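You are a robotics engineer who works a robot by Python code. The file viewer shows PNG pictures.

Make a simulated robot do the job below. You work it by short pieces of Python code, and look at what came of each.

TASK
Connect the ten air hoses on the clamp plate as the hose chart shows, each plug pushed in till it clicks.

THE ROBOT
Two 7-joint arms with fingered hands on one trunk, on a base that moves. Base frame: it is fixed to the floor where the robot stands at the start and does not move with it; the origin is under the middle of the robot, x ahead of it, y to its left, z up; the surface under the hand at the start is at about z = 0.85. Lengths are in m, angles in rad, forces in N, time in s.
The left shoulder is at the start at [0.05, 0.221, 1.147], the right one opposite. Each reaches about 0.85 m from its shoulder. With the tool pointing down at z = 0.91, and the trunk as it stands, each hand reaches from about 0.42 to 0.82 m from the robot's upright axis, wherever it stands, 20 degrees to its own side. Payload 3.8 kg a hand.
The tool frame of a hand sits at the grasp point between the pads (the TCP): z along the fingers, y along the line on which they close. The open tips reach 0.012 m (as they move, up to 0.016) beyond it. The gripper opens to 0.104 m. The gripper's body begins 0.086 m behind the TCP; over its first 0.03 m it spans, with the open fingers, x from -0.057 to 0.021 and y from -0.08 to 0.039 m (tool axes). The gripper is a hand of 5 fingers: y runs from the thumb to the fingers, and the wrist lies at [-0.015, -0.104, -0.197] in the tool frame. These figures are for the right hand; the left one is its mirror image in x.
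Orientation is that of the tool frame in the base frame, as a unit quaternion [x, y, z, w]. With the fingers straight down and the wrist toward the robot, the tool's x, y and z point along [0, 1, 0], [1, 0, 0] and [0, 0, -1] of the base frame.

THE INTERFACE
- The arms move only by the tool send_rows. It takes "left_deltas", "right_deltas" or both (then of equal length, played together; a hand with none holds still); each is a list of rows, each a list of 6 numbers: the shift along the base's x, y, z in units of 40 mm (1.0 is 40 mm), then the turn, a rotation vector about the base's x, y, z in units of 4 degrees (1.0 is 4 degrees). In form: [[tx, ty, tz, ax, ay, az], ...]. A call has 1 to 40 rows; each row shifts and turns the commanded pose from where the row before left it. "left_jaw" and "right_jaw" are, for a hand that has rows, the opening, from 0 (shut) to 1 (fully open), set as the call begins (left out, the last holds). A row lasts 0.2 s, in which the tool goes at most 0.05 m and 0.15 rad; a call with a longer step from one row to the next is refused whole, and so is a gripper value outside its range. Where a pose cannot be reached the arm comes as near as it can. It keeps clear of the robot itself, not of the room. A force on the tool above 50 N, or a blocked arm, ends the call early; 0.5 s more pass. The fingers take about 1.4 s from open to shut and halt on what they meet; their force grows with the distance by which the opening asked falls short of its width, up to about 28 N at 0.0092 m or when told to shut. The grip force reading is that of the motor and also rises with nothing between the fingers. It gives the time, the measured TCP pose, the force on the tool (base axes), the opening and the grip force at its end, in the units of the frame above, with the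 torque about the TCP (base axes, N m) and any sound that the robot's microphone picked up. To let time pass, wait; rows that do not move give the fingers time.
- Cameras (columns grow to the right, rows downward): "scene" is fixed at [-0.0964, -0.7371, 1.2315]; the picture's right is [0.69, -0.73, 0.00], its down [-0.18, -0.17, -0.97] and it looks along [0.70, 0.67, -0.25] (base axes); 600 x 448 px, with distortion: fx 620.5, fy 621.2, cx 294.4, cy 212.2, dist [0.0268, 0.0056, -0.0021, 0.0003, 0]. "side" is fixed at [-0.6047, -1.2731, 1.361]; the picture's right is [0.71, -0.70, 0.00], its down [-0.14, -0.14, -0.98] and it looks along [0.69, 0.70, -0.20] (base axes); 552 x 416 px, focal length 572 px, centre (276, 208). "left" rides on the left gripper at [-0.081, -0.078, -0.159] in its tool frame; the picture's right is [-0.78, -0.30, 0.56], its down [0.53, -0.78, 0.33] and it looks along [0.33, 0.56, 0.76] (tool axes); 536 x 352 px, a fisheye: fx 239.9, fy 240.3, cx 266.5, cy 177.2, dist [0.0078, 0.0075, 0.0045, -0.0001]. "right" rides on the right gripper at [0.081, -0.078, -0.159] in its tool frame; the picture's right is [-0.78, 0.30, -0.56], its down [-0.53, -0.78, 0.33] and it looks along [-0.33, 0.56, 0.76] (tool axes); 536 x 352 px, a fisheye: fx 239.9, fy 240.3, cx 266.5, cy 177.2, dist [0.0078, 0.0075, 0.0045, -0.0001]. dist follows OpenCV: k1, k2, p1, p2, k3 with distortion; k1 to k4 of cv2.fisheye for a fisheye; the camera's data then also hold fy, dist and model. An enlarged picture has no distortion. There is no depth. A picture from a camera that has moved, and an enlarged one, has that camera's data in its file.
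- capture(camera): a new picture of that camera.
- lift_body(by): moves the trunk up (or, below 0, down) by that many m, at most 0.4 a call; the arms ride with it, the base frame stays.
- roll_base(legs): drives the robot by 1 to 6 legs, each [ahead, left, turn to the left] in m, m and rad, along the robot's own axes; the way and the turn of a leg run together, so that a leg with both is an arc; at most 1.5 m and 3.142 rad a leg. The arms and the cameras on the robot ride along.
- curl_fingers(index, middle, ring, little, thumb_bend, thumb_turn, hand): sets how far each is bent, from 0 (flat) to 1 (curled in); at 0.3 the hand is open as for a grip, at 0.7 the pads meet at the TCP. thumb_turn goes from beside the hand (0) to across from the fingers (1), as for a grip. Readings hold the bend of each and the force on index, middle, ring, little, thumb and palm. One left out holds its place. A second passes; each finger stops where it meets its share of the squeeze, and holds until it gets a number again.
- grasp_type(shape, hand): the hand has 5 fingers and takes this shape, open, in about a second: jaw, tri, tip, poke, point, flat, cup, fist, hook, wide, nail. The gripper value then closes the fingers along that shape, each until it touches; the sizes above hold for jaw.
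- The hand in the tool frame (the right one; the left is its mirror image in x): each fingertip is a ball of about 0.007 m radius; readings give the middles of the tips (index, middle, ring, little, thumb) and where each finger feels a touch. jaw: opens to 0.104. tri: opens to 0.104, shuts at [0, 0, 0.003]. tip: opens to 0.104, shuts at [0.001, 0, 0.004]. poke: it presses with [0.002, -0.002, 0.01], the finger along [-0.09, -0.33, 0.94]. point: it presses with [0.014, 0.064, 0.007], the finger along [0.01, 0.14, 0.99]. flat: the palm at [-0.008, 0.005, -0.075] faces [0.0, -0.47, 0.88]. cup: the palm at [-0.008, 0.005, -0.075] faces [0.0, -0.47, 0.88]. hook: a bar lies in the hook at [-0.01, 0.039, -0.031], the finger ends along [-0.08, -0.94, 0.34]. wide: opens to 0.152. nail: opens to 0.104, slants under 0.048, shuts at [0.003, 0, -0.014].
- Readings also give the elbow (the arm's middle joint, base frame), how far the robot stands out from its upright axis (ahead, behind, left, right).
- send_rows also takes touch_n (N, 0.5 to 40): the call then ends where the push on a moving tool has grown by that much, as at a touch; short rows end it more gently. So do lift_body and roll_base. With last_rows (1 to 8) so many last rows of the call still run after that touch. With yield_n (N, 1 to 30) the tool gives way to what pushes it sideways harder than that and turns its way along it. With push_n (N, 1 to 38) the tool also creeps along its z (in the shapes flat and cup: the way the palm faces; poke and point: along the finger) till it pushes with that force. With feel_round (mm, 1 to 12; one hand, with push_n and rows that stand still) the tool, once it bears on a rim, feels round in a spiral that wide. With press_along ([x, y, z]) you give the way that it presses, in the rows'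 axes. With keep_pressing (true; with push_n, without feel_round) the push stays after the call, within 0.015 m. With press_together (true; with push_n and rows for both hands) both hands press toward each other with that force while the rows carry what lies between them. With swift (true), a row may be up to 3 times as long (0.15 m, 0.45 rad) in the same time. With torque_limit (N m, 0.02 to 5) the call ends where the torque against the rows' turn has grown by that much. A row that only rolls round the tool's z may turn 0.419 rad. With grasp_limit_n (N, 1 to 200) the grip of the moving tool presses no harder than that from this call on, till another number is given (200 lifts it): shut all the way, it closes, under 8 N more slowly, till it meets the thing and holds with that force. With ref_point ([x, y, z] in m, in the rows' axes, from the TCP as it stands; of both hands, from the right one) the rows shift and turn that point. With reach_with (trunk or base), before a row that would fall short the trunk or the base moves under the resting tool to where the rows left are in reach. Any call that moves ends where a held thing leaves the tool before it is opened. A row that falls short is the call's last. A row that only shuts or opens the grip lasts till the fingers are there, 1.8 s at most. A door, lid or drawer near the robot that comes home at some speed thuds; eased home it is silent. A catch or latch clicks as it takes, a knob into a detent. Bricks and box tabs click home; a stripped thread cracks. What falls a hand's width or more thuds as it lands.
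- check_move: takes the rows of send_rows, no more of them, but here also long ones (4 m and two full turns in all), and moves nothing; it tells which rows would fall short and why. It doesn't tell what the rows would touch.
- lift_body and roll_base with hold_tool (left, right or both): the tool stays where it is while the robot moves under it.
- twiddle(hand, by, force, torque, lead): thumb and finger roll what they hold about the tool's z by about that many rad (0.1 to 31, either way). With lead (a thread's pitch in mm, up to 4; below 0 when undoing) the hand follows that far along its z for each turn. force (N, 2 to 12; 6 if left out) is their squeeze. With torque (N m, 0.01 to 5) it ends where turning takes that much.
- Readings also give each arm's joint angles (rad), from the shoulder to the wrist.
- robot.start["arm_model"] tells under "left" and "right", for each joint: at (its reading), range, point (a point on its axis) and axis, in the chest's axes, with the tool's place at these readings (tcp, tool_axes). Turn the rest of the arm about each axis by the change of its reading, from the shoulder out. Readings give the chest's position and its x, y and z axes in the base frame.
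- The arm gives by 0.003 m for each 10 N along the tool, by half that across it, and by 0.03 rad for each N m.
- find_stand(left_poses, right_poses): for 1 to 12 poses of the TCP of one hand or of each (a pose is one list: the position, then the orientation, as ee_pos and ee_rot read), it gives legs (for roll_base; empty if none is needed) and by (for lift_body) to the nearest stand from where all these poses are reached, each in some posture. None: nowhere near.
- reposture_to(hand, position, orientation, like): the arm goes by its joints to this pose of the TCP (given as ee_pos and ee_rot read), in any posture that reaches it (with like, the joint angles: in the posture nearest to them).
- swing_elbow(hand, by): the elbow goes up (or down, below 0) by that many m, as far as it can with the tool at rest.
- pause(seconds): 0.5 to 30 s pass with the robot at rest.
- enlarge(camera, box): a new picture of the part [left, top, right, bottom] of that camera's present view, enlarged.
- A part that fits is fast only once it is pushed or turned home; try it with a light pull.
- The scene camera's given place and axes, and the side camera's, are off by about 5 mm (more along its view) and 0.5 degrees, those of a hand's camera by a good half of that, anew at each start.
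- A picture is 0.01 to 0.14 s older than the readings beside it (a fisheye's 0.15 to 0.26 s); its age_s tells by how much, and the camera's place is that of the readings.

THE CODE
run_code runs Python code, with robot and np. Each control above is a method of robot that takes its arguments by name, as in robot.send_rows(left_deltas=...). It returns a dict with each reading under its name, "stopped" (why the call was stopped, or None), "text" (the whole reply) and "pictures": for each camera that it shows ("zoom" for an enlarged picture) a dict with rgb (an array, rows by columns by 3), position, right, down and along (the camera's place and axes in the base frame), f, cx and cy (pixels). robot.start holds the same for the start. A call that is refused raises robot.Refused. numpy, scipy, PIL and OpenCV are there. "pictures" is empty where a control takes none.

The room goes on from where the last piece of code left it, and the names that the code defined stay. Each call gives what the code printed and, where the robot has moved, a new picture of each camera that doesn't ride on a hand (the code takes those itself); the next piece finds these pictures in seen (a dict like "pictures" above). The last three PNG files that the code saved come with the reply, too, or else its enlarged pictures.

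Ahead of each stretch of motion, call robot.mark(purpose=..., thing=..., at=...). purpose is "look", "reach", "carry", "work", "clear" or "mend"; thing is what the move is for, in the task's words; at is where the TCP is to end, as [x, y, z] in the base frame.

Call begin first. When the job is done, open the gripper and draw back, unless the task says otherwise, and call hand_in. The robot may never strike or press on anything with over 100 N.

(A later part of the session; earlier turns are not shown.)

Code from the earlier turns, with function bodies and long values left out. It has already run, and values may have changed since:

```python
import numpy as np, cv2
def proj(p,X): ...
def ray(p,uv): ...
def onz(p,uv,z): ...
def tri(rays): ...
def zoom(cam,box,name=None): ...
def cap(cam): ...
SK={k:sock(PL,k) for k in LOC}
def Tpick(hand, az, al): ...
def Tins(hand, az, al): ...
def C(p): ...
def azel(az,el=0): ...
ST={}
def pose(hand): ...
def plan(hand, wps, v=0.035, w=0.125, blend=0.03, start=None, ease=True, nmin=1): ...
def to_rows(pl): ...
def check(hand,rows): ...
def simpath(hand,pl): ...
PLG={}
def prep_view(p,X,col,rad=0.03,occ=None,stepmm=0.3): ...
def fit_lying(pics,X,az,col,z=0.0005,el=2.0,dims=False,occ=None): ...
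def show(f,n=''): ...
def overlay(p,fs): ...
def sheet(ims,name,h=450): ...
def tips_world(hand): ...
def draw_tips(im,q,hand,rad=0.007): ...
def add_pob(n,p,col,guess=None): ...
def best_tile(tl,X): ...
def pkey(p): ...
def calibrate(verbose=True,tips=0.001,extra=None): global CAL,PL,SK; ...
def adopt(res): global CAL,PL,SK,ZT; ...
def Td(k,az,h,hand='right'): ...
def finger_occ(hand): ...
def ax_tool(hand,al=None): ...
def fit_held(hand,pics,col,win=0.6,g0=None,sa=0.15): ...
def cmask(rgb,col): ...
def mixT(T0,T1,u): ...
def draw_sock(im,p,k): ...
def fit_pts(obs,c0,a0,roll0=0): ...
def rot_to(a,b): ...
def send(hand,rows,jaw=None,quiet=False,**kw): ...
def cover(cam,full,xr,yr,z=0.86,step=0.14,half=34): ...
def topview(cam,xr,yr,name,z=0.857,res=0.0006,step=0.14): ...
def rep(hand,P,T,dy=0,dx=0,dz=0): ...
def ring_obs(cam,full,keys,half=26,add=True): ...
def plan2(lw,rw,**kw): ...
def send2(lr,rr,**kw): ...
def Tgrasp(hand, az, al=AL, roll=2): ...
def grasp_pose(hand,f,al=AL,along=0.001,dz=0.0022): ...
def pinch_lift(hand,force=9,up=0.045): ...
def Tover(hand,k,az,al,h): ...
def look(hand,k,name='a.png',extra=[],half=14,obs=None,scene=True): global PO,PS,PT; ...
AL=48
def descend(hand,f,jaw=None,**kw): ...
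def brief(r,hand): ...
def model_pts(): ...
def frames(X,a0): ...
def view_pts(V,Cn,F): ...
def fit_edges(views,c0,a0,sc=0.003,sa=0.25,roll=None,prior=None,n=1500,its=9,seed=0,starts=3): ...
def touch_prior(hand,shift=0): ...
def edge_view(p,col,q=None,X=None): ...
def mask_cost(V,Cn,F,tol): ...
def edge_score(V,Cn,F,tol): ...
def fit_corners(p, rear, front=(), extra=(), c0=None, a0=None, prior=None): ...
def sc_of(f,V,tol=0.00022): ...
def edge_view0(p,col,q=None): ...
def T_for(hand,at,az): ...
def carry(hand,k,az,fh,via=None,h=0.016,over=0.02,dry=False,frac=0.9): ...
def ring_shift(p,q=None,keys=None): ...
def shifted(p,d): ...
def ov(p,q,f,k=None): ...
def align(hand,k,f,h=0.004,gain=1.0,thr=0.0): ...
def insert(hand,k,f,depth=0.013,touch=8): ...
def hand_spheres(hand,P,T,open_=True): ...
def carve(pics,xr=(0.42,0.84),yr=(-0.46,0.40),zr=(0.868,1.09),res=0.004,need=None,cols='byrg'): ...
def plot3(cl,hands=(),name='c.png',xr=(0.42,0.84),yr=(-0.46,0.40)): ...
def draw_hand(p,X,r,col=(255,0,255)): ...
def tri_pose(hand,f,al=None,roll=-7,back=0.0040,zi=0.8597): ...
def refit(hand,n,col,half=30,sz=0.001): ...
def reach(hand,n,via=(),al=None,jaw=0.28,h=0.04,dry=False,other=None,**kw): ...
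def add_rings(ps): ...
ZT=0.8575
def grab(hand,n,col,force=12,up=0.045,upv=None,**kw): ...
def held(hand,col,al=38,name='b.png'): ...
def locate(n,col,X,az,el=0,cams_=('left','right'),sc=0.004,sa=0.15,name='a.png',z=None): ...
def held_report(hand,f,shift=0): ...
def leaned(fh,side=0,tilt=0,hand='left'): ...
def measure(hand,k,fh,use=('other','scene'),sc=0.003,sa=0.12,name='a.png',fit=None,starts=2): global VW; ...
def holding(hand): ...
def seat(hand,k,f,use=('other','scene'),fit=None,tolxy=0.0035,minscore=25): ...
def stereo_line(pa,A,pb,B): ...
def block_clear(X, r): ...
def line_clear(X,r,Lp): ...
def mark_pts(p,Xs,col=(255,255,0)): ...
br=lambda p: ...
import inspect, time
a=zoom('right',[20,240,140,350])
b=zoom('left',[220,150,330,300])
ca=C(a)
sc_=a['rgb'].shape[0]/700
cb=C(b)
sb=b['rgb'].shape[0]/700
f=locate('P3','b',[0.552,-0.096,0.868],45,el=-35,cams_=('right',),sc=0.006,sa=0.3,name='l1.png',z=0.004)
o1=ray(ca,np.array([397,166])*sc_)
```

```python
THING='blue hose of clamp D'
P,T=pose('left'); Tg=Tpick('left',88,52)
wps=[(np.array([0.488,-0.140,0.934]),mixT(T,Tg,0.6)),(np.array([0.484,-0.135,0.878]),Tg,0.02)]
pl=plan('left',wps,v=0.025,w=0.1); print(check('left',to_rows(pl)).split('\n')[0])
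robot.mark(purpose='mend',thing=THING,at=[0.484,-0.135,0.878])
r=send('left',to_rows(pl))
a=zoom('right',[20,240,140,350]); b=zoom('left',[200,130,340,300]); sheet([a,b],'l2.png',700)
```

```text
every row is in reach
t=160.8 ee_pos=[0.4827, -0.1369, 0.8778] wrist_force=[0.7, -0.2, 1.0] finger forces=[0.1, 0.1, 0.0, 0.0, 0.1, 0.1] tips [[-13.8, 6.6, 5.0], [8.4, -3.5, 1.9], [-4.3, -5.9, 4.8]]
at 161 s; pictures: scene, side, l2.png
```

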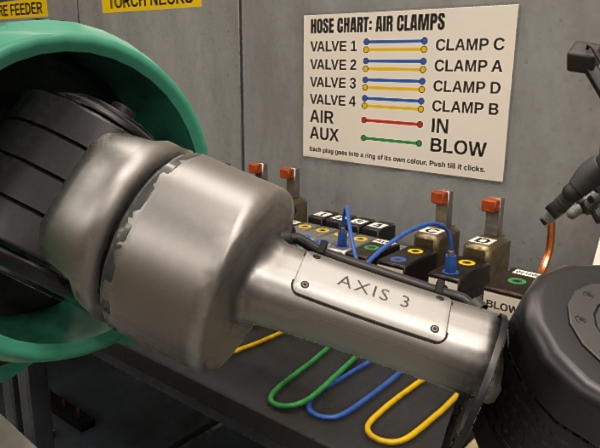

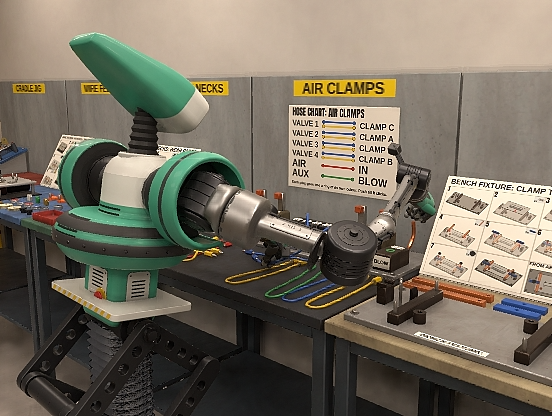

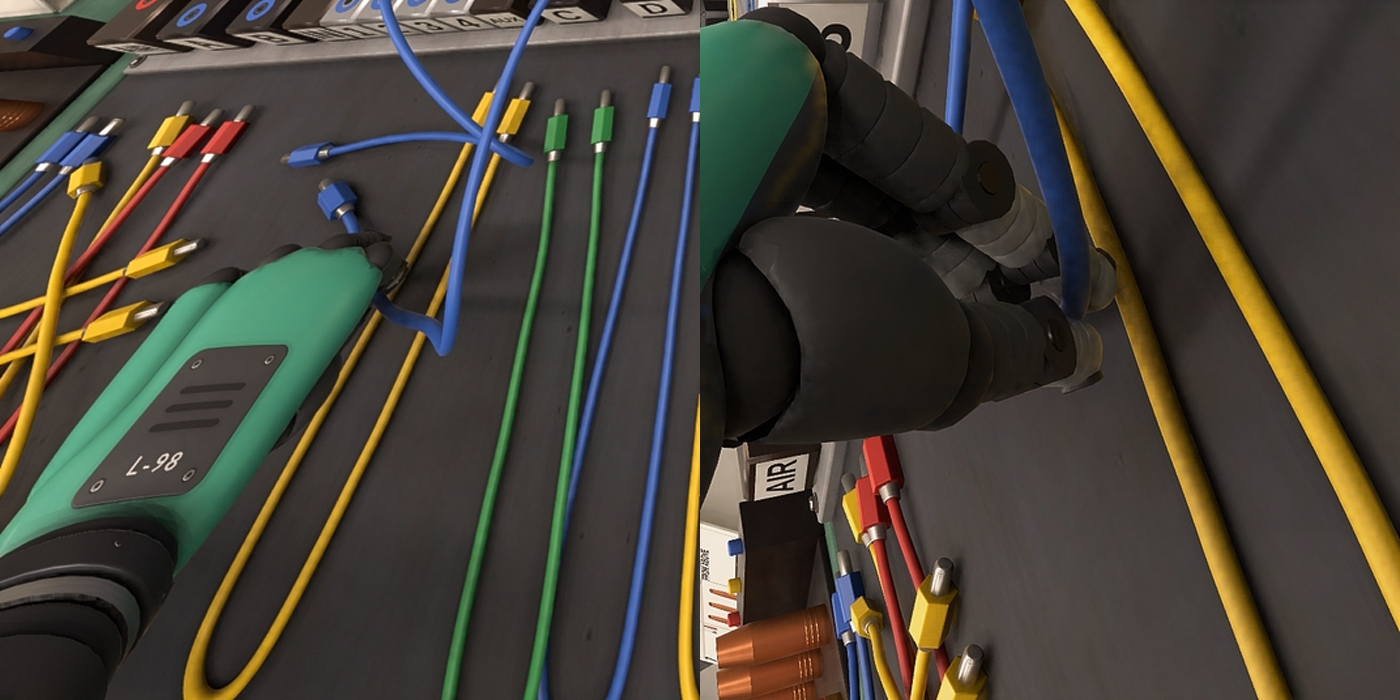

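```python
X=onz(C(a),np.array([338,200])*536/700,ZT); print(X)
f=locate('P3','b',X,62,cams_=('right',),sc=0.004,sa=0.2,name='l3.png',z=0.001)
r=send('left',[[0]*6]*2,jaw=0.28)
f=locate('P3','b',f['c'],f['az'],cams_=('right',),sc=0.006,sa=0.2,name='l3.png',z=0.001)
a=zoom('right',[20,240,140,350]); b=zoom('left',[200,130,340,300]); sheet([a,b],'l4.png',700)
```

```text
[ 0.53064879 -0.04132297  0.8575    ]
P3 [ 0.5309 -0.0403  0.8578] az 65.0 el 0.6 roll 21 cost -55.2 
[(55.2, [0.0, 0.0, 0.0]), (55.2, [0.0, -0.1, 0.1]), (55.1, [-0.0, -0.0, 0.0]), (55.0, [-0.0, -0.2, 0.1])]
t=162.4 ee_pos=[0.4827, -0.1368, 0.8777] wrist_force=[0.2, -0.2, 1.0] finger forces=[0.0, 0.0, 0.0, 0.1, 0.0, 0.1] tips [[-8.3, 21.2, 3.1], [9.2, 25.9, 4.3], [0.3, -23.2, 2.6]] 
P3 [ 0.5311 -0.0362  0.8586] az 74.2 el 0.3 roll 28 cost -44.2 
[(44.2, [0.0, 0.0, 0.0]), (44.0, [-0.1, -0.2, 0.1]), (44.0, [-0.0, -0.2, 0.1]), (43.7, [-0.0, 0.1, -0.1])]
at 163 s; pictures: scene, side, l3.png, l4.png
```

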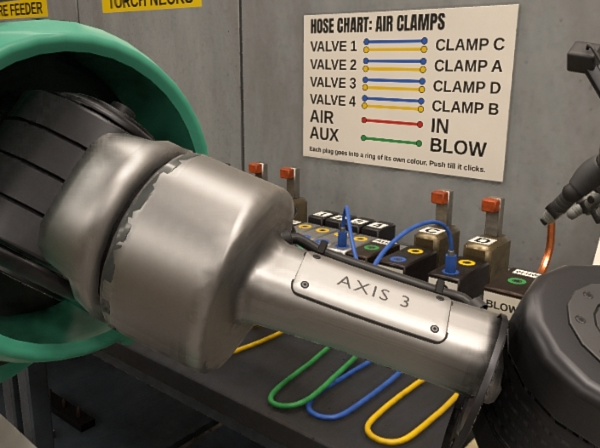

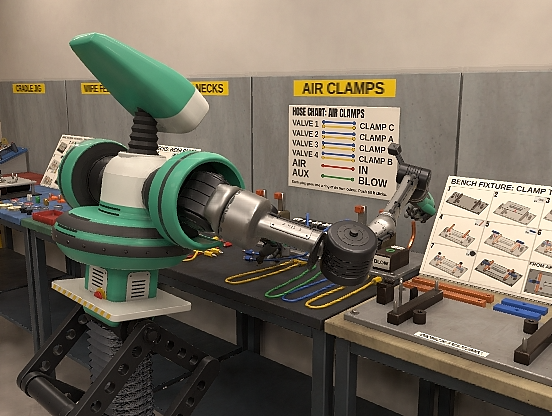

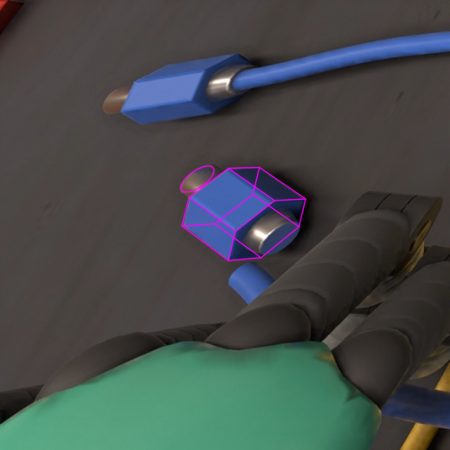

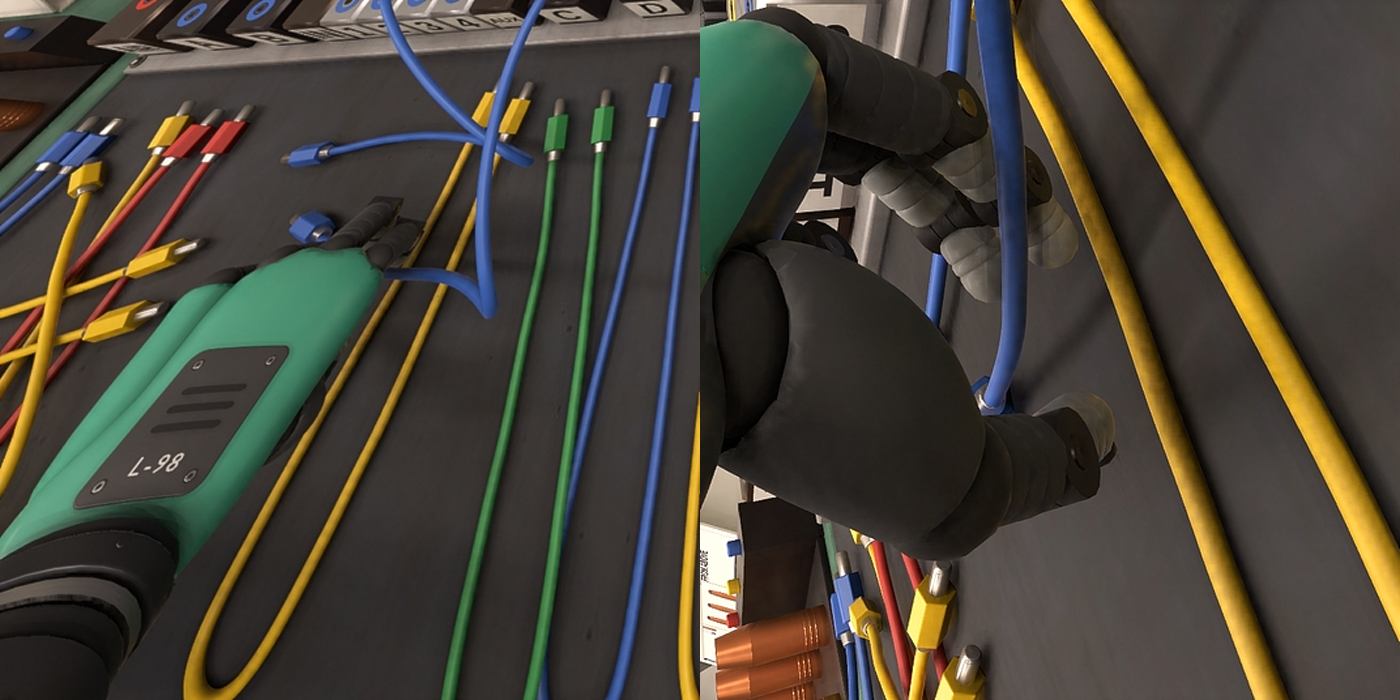

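```python
f=locate('P3','b',PLG['P3']['c'],PLG['P3']['az'],cams_=('right',),sc=0.006,sa=0.2,name='l5.png',z=0.001)
a=zoom('right',[20,240,140,350]); b=zoom('left',[200,130,340,300]); sheet([a,b],'l6.png',700)
```

```text
P3 [ 0.513  -0.0336  0.8586] az 79.6 el -6.4 roll 3 cost -33.3 
[(33.3, [0.0, 0.0, 0.0]), (32.9, [-0.0, 0.2, -0.2]), (32.6, [-0.0, -0.0, -0.1]), (28.9, [0.2, -0.8, 0.4])]
at 163 s; pictures: l5.png, l6.png
```

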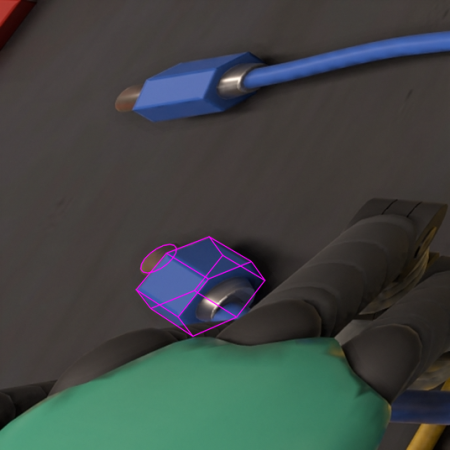

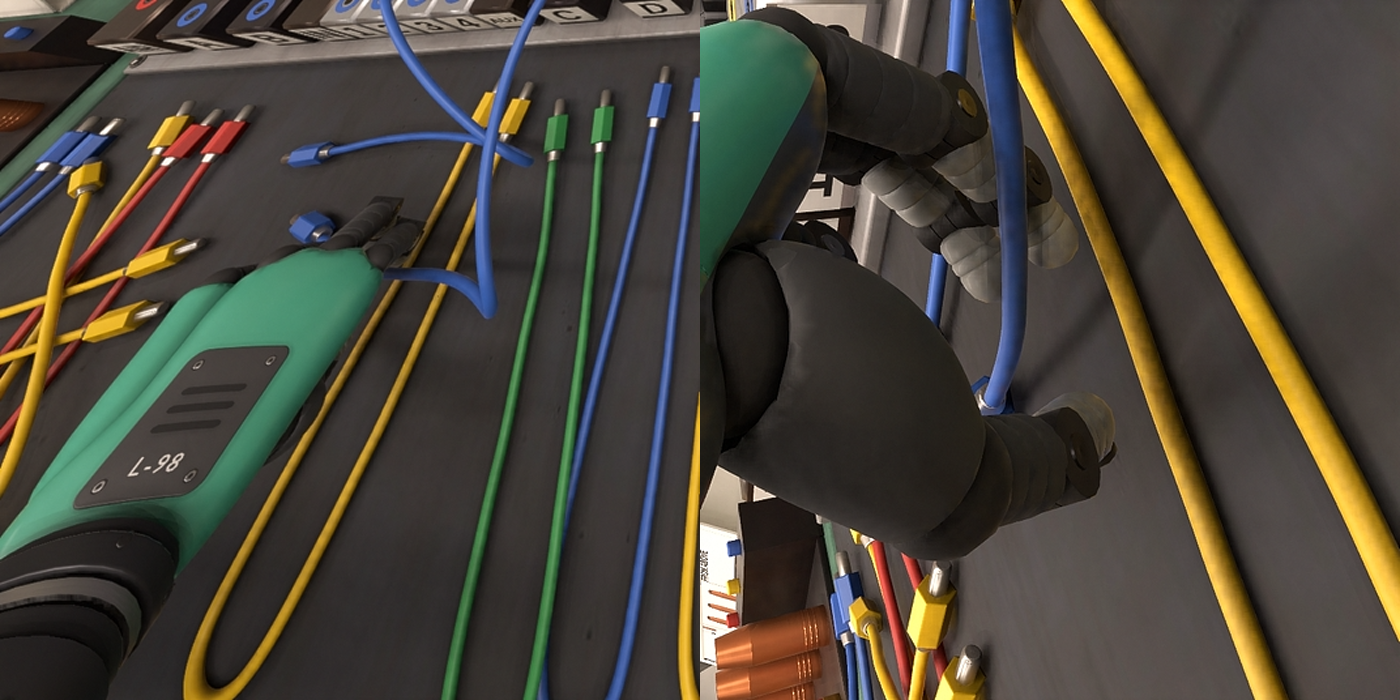

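```python
THING='free plug of the blue hose of clamp D'; DEST=SK['3_b']
PLG['P3']['el']=0; PLG['P3']['ax']=azel(80)
pl=reach('left','P3',via=[[0.495,-0.10,0.905]],h=0.035,dry=True)
Pg,Tg=tri_pose('left',PLG['P3']); P,T=pose('left'); pre=Pg+[0,0,0.035]-0.006*azel(80)
robot.mark(purpose='reach',thing=THING,at=list(map(float,Pg)))
r=send('left',to_rows(plan('left',[(np.array([0.494,-0.10,0.897]),mixT(T,Tg,0.5)),(pre,Tg,0.02)],v=0.028)))
f=locate('P3','b',PLG['P3']['c'],80,cams_=('left','right'),sc=0.008,sa=0.25,name='l7.png',z=0.002)
a=zoom('right',[20,240,140,350]); b=cap('left'); sheet([a,b],'l8.png',600)
```

```text
7 turn [ 3. -7. -8.] [ 1.6   0.58 -1.78  2.09  0.42 -1.85  1.09] every row is in reach
t=164.6 ee_pos=[0.5119, -0.0438, 0.9011] wrist_force=[0.7, -0.8, -0.2] finger forces=[0.1, 0.1, 0.1, 0.0, 0.1, 0.1] tips [[-8.9, 20.7, 4.0], [8.9, 21.5, 4.0], [0.3, -23.2, 2.6]] 
P3 [ 0.5097 -0.0182  0.861 ] az 56.1 el -22.6 roll -12 cost 3.1 
[(-3.1, [0.0, 0.0, 0.0]), (-3.1, [0.1, 4.9, -1.1]), (-5.7, [0.3, 0.6, -0.6]), (-16.5, [-0.2, 1.7, -1.9])]
at 165 s; pictures: scene, side, l7.png, l8.png
```

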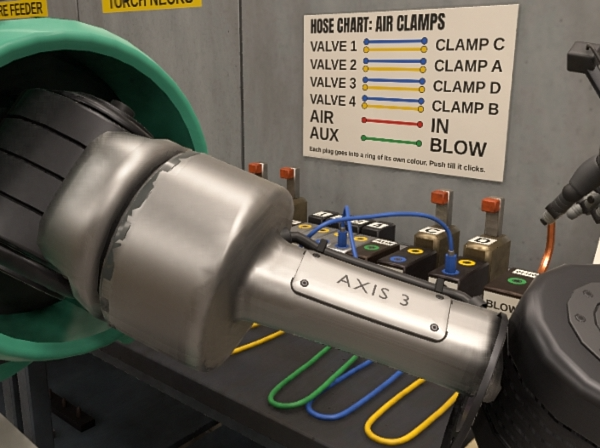

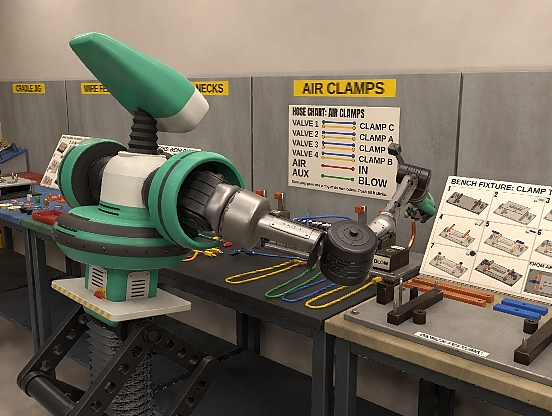

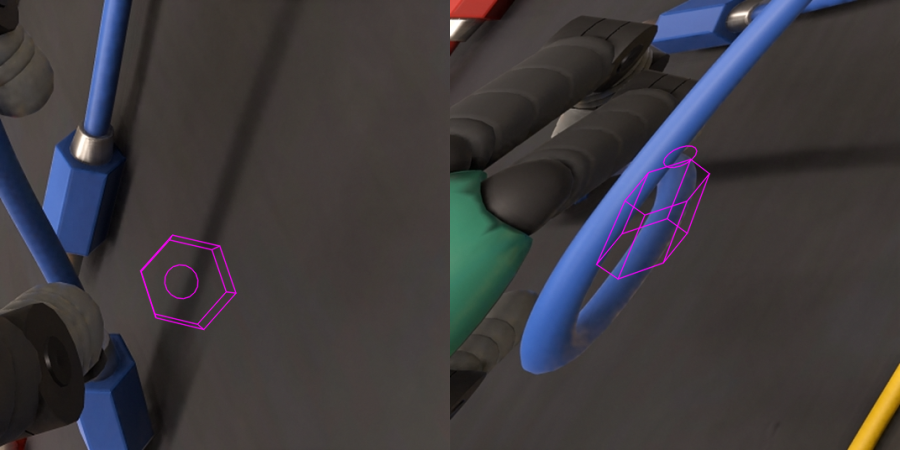

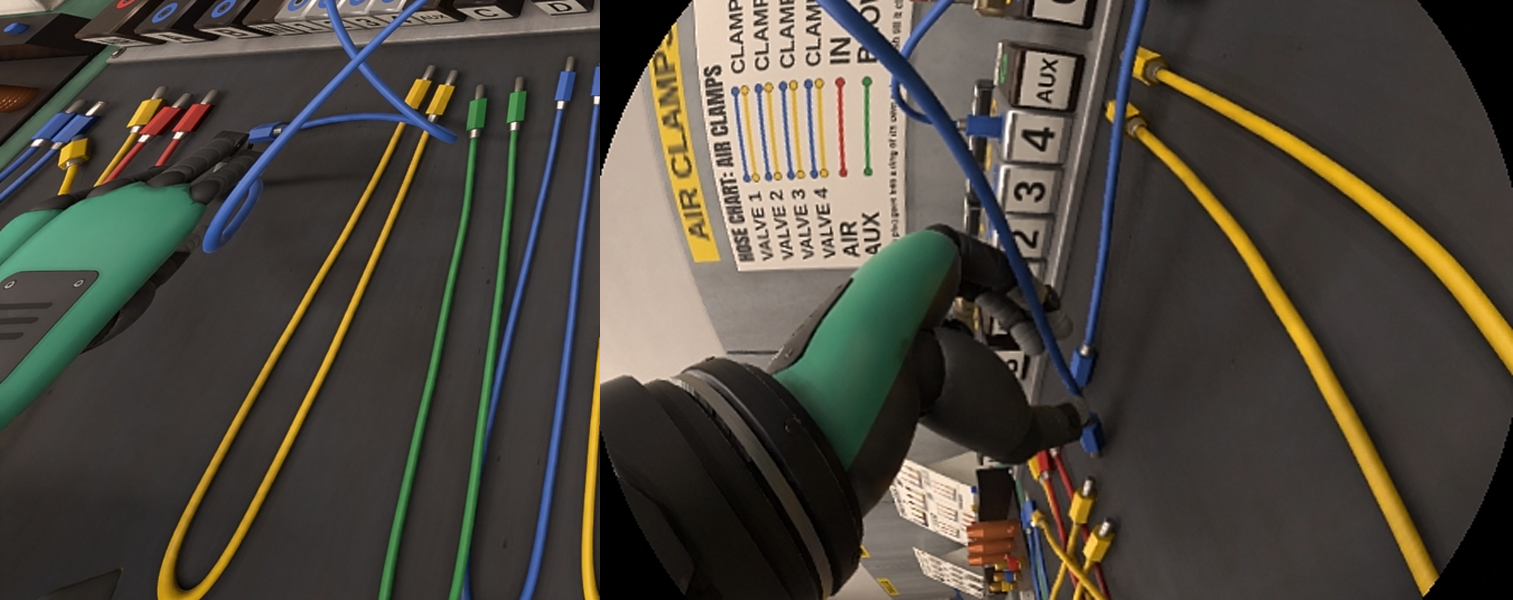

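```python
fl=cap('left'); cl=C(fl); u=np.array([490,437])*352/600
X=onz(cl,u,0.860); print(X)
f=locate('P3','b',X,80,el=-10,cams_=('left',),sc=0.008,sa=0.3,name='l9.png',z=0.003)
b=zoom('left',[230,150,340,290]); a=zoom('right',[30,220,130,320]); sheet([a,b],'l10.png',650)
```

```text
[0.51641134 0.04140241 0.86      ]
P3 [0.5151 0.0322 0.8624] az 102.0 el -21.0 roll -2 cost -35.5 
[(35.5, [0.0, 0.0, 0.0]), (35.3, [-0.0, -0.2, 0.0]), (34.8, [-0.3, -0.7, 0.3]), (34.6, [-0.1, -0.3, 0.1])]
at 165 s; pictures: l9.png, l10.png
```

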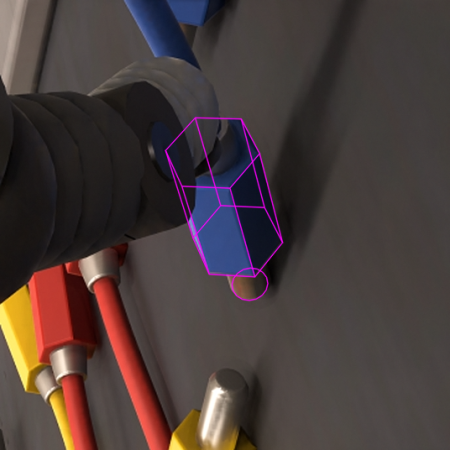

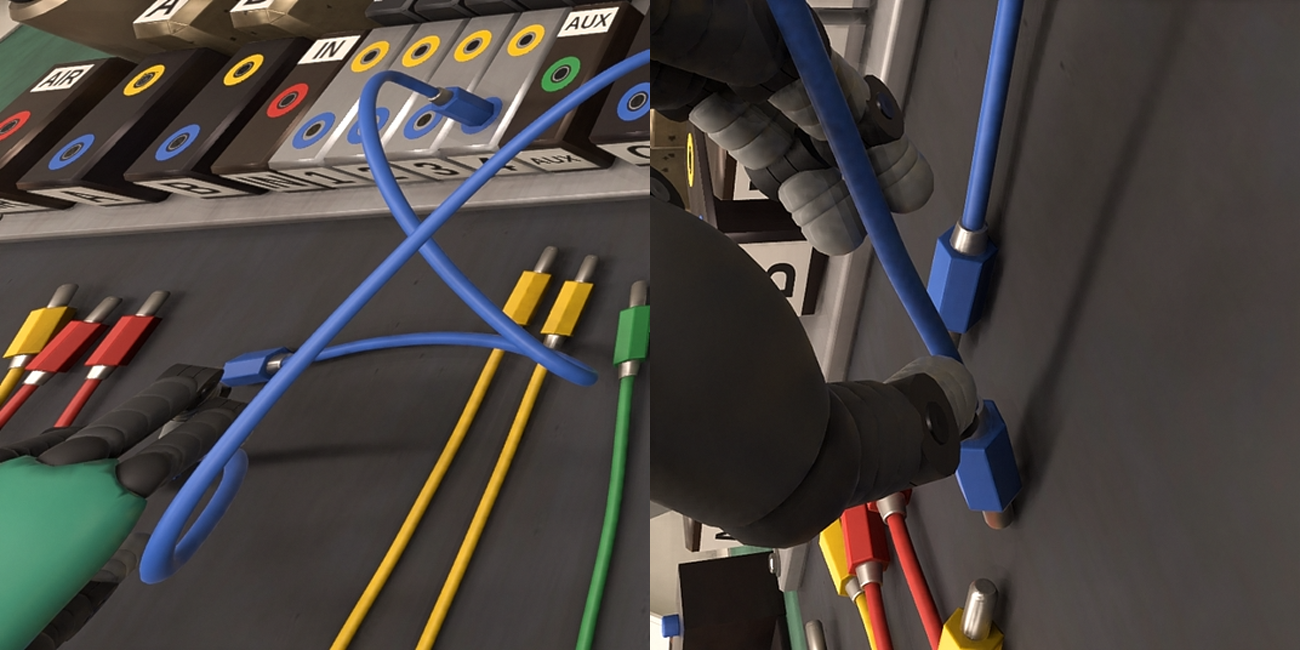

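```python
A=np.array([(560,112),(500,160),(400,250),(300,360),(250,417),(200,475),(165,525),(150,560),(160,574),(190,550),(225,500),(240,462)])*536/650
B=np.array([(220,0),(260,35),(300,70),(335,115),(360,155),(388,205),(410,250),(432,300),(450,340),(466,372),(478,395)])*352/600
Ls=stereo_line(C(a),A,cl,B); print(np.round(Ls,3) if not isinstance(Ls,tuple) else [np.round(x,3) for x in Ls])
P,T=pose('left'); print([np.round(P+T@np.array(t),3) for t in ST['left_fingertips']])
```

```text
[[ 0.671 -0.171  0.961  0.033]
 [ 0.643 -0.168  0.964  0.024]
 [ 0.604 -0.142  0.95   0.011]
 [ 0.56  -0.149  0.957  0.003]
 [ 0.54  -0.124  0.94   0.   ]
 [ 0.527 -0.189  0.99   0.   ]
 [ 0.501 -0.074  0.911  0.   ]
 [ 0.491 -0.084  0.914  0.   ]
 [ 0.502 -0.189  0.983  0.   ]
 [ 0.501 -0.145  0.946  0.   ]
 [ 0.516 -0.161  0.958  0.001]
 [ 0.527 -0.158  0.958  0.001]]
[array([ 0.532, -0.052,  0.895]), array([ 0.534, -0.038,  0.907]), array([ 0.495, -0.059,  0.958]), array([ 0.493, -0.054,  0.971]), array([ 0.49 , -0.038,  0.897])]
at 165 s; pictures: none, as the robot has not moved
```

```python
def tri_pose(hand,f,al=None,roll=-7,back=0.0040,zi=0.8592,deep=0.001):
    el=float(np.clip(-f.get('el',0),0,30)); el=0 if el<4 else el
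    al=(AL if al is None else al)+el*0.9; T=Tgrasp(hand,f['az'],al,roll); s=1 if hand=='right' else -1
    idx=T@np.array([0.008*s,0.0215,0.0037]); a=azel(f['az'],-el); c=np.r_[f['c'][:2],max(f['c'][2],ZT) if el else ZT]
    upv=azel(f['az'],90-el); I=c-(back+0.0034)*a+(0.0022-deep)*upv
    P=I-idx; P[2]+=max(0,zi-I[2]); n=T[:,1]; nh=n*[1,1,0]
    P+=nh*((c-P)@n)/(nh@n)
    return P,T
f=PLG['P3']; Pg,Tg=tri_pose('left',f); print(np.round(Pg,4)); P,T=pose('left')
pre=Pg+[0,0,0.022]-0.008*azel(f['az'])
pl=plan('left',[(pre,Tg)],v=0.025); print(check('left',to_rows(pl)).split('\n')[0], simpath('left',pl)[-1][0].round(2))
robot.mark(purpose='reach',thing=THING,at=list(map(float,Pg)))
r=send('left',to_rows(pl))
f=locate('P3','b',f['c'],f['az'],el=f['el'],cams_=('left',),sc=0.005,sa=0.2,name='l11.png',z=0.002)
b=zoom('left',[210,130,340,290]); a=zoom('right',[20,230,120,330]); sheet([a,b],'l12.png',600)
```

```text
[0.5143 0.0315 0.87  ]
every row is in reach [ 1.63  0.82 -1.74  2.1   0.61 -1.73  1.39]
t=166.4 ee_pos=[0.5153, 0.0246, 0.8904] wrist_force=[-0.2, -0.1, 0.1] finger forces=[0.1, 0.0, 0.1, 0.0, 0.0, 0.1] tips [[-8.9, 20.7, 4.0], [8.9, 21.5, 4.0], [0.3, -23.2, 2.6]] 
P3 [0.5149 0.0329 0.8624] az 88.9 el -28.1 roll 34 cost 7.6 
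[(-7.6, [0.0, 0.0, 0.0]), (-7.6, [0.5, 0.8, -0.8]), (-7.7, [0.5, 2.1, -2.4]), (-8.6, [-1.3, 1.3, 0.3])]
at 167 s; pictures: scene, side, l11.png, l12.png
```

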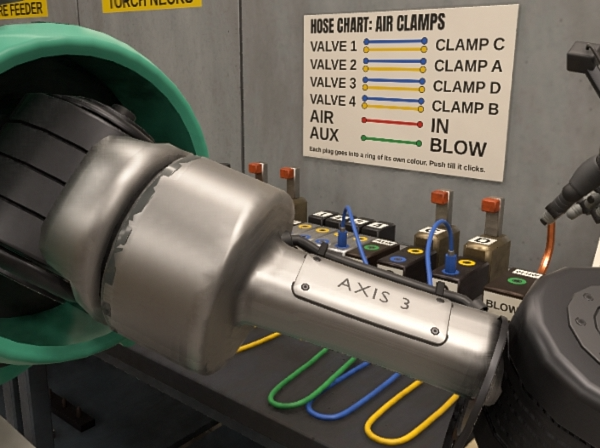

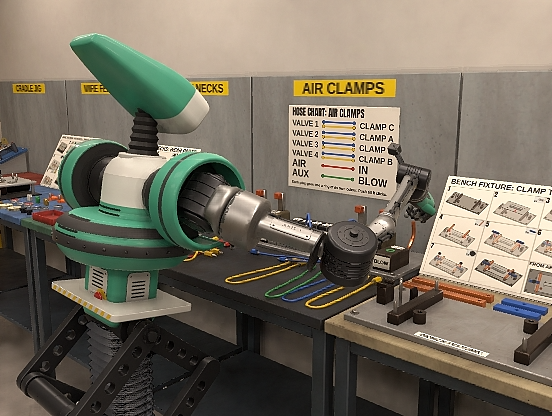

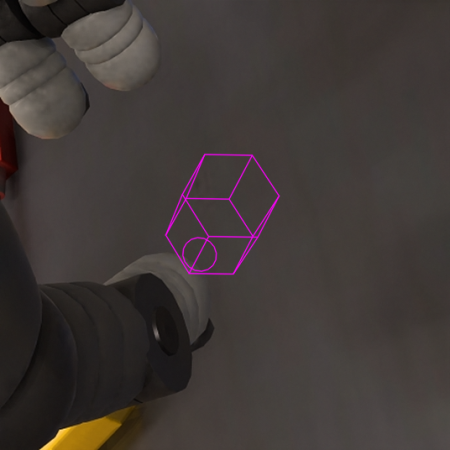

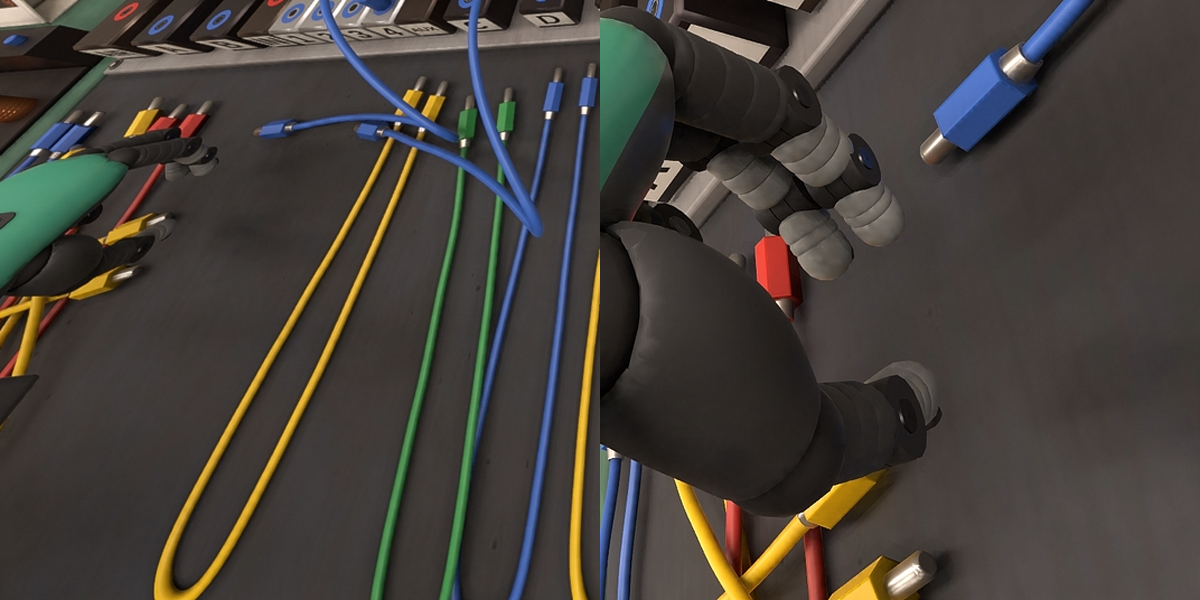

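```python
f1=locate('P1','b',[0.557,0.0,ZT],100,cams_=('left','right'),sc=0.004,sa=0.15,name='m1.png',z=0.002)
X=onz(C(a),np.array([372,130])*536/600,0.859); print(X)
f3=locate('P3','b',X,90,cams_=('right',),sc=0.005,sa=0.3,name='m2.png',z=0.003)
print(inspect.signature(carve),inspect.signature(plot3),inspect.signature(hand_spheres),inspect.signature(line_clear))
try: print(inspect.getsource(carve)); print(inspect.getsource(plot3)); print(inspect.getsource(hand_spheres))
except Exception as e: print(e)
fl=cap('left'); fr=cap('right'); sheet([fl,fr],'m3.png',520)
```

```text
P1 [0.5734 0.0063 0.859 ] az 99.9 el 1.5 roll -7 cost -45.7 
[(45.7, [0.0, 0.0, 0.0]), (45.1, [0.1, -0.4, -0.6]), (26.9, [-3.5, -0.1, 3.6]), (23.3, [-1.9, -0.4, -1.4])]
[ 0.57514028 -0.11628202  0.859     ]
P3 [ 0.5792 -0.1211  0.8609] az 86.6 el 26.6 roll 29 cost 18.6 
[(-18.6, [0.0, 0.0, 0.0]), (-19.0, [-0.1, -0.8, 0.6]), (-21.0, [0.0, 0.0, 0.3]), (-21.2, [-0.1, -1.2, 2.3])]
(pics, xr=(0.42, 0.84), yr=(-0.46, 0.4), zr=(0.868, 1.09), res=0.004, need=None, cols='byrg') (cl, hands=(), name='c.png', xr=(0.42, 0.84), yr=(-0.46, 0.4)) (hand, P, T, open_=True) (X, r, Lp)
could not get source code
at 167 s; pictures: m1.png, m2.png, m3.png
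```

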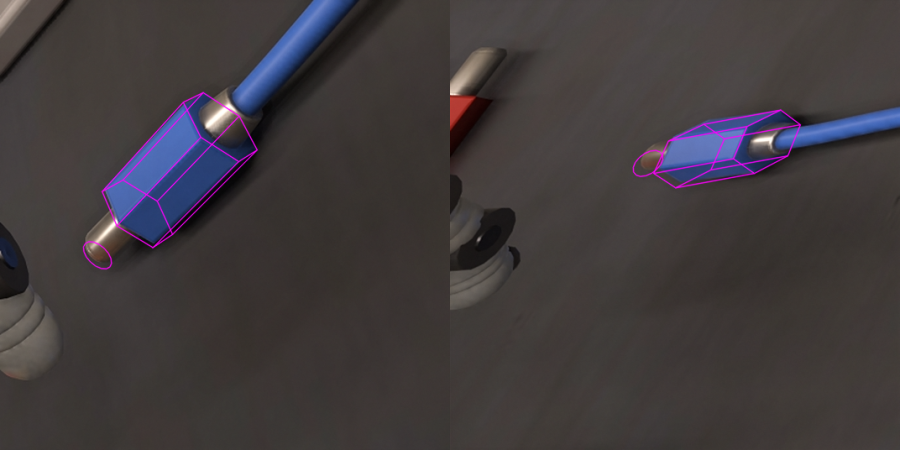

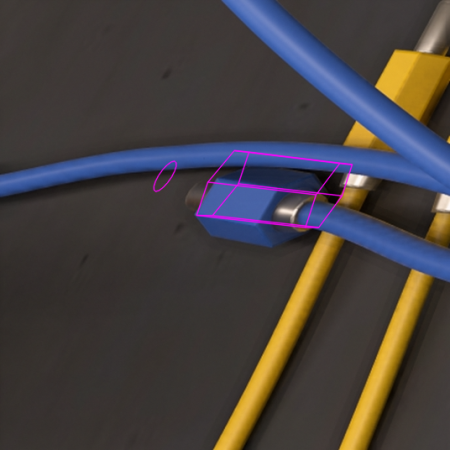

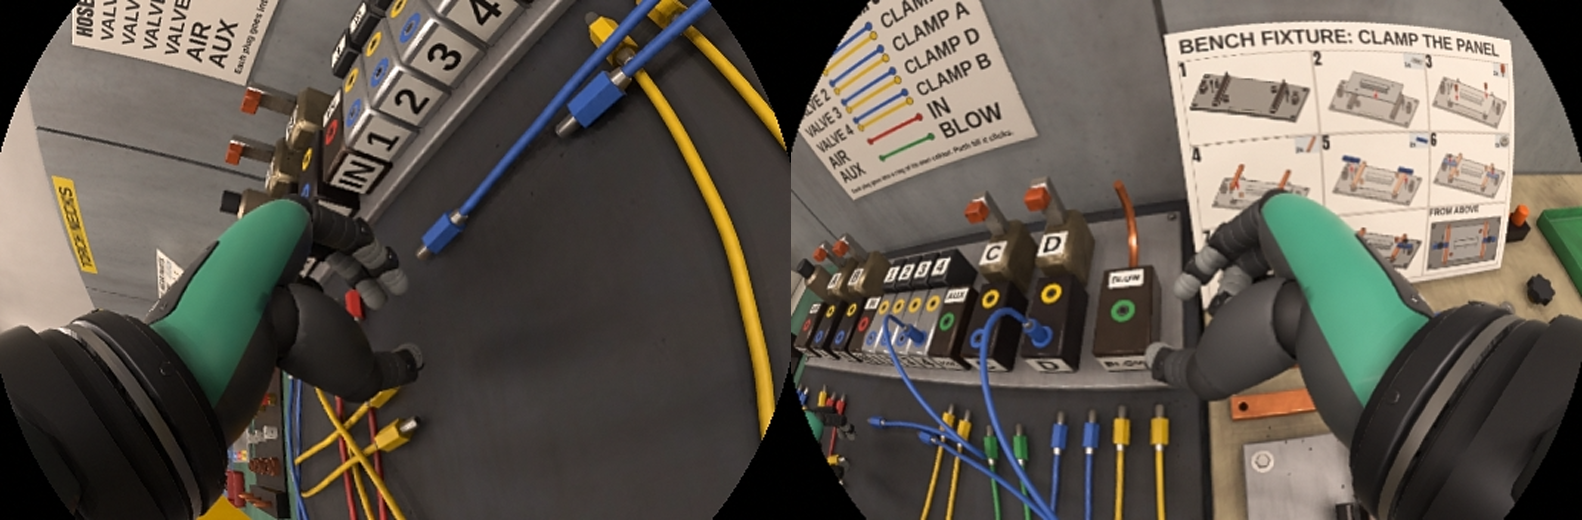

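```python
THING='free plug of the blue hose of valve 4'; DEST=SK['B_b']
PLG['P1']['el']=0; PLG['P1']['c'][2]=ZT; PLG['P1']['ax']=azel(PLG['P1']['az'])
Pg,Tg=tri_pose('left',PLG['P1']); pre=Pg+[0,0,0.026]-0.006*azel(100); print(np.round(Pg,4))
pl=plan('left',[(pre,Tg)],v=0.025); print(check('left',to_rows(pl)).split('\n')[0], simpath('left',pl)[-1][0].round(2))
robot.mark(purpose='reach',thing=THING,at=list(map(float,Pg)))
r=send('left',to_rows(pl))
f=locate('P1','b',PLG['P1']['c'],100,cams_=('left',),sc=0.003,sa=0.1,name='m4.png',z=0.0006)
for az in (-40,-50,-60,-70,-80): print(az,rep('left',SK['B_b']+[0,0,0.04],Tins('left',az,34)))
```

```text
[0.5732 0.0023 0.8646]
every row is in reach [ 1.67  0.45 -1.84  1.68  0.62 -1.84  1.21]
t=168.5 ee_pos=[0.5738, -0.0034, 0.8917] wrist_force=[0.2, 0.3, -0.4] finger forces=[0.0, 0.0, 0.1, 0.0, 0.1, 0.0] tips [[-8.9, 20.7, 4.0], [8.9, 21.5, 4.0], [0.3, -23.2, 2.6]] 
P1 [0.5739 0.0077 0.8574] az 96.9 el 0.3 roll -8 cost -52.0 
[(52.0, [0.0, 0.0, 0.0]), (51.8, [0.0, 0.1, -0.0]), (51.8, [0.0, 0.0, 0.0]), (51.5, [0.0, 0.1, -0.0])]
-40 ([0.8, 0.73, -0.38, 1.68, 0.44, -1.3, 1.43], 0.7, [0.23, 0.23, 0.98])
-50 ([0.79, 0.76, -0.35, 1.64, 0.61, -1.21, 1.22], 0.8, [0.22, 0.24, 0.99])
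-60 ([0.8, 0.77, -0.31, 1.57, 0.79, -1.15, 0.97], 0.86, [0.22, 0.24, 0.99])
-70 ([0.83, 0.76, -0.29, 1.46, 0.97, -1.14, 0.7], 0.87, [0.23, 0.24, 1.0])
-80 ([0.9, 0.74, -0.29, 1.33, 1.13, -1.17, 0.43], 0.84, [0.24, 0.23, 1.0])
at 169 s; pictures: scene, side, m4.png
```

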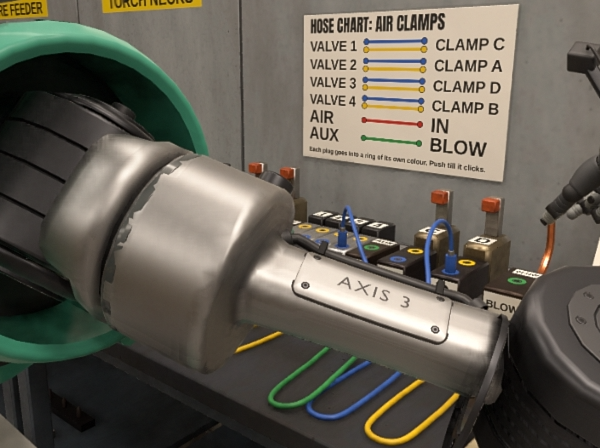

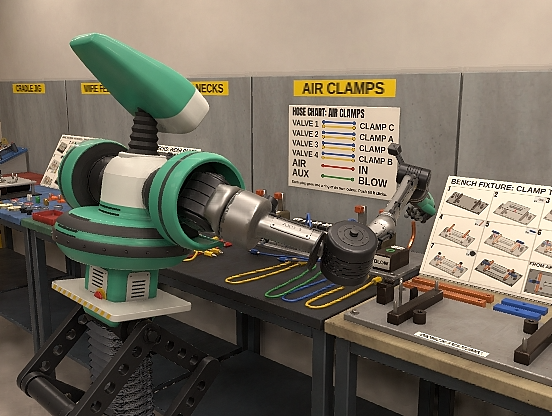

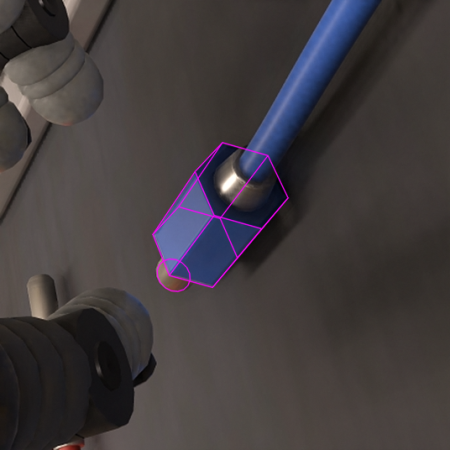

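```python
def heard(r): return r.get('heard') if 'heard' in r['text'] else None
fh=grab('left','P1','b')
ok=fh['score']>25 and holding('left')
if ok:
    carry('left','B_b',-47,fh,dry=True)
    r=carry('left','B_b',-47,fh)
    f=measure('left','B_b',fh,use=('other',),name='m5.png')
    if f['score']>25 and holding('left') and np.linalg.norm((f['tip']-SK['B_b'])[:2])<0.012:
        f,ok=seat('left','B_b',f,use=('other',)); print(ok)
```

```text
t=169.8 ee_pos=[0.5739, 0.0028, 0.864] wrist_force=[0.9, 0.9, 2.6] finger forces=[1.7, 0.1, 0.1, 0.0, 0.0, 0.1] tips [[-7.7, 21.3, 4.8], [8.9, 21.5, 4.0], [0.3, -23.2, 2.6]] 
t=171.1 ee_pos=[0.5751, 0.0029, 0.866] wrist_force=[1.2, 0.0, 4.2] finger forces=[4.0, 2.6, 0.0, 0.0, 3.0, 0.1] tips [[-8.4, 11.7, 4.2], [9.0, 6.7, 3.9], [0.0, -14.6, 3.4]] 
t=172.5 ee_pos=[0.5739, 0.0051, 0.889] wrist_force=[0.3, 0.7, -1.0] finger forces=[0.0, 0.0, 0.1, 0.0, 0.0, 0.0] tips [[-8.9, 4.2, 4.1], [9.6, 2.7, 4.9], [-0.5, -6.2, 3.1]] ['stopped in row 5 (left hand): the held thing left the tool; the commanded pose is now the measured one']
None
held: centre [-1.1 -2.2  5.1] tilt 34.9 side -5.6 alts [(-8.0, [0.0, 0.0, 0.0]), (-8.2, [0.0, 0.2, -0.0]), (-8.2, [10.0, 5.1, -2.8]), (-10.3, [11.2, 4.3, -2.5])]
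at 173 s; pictures: scene, side, b.png
```

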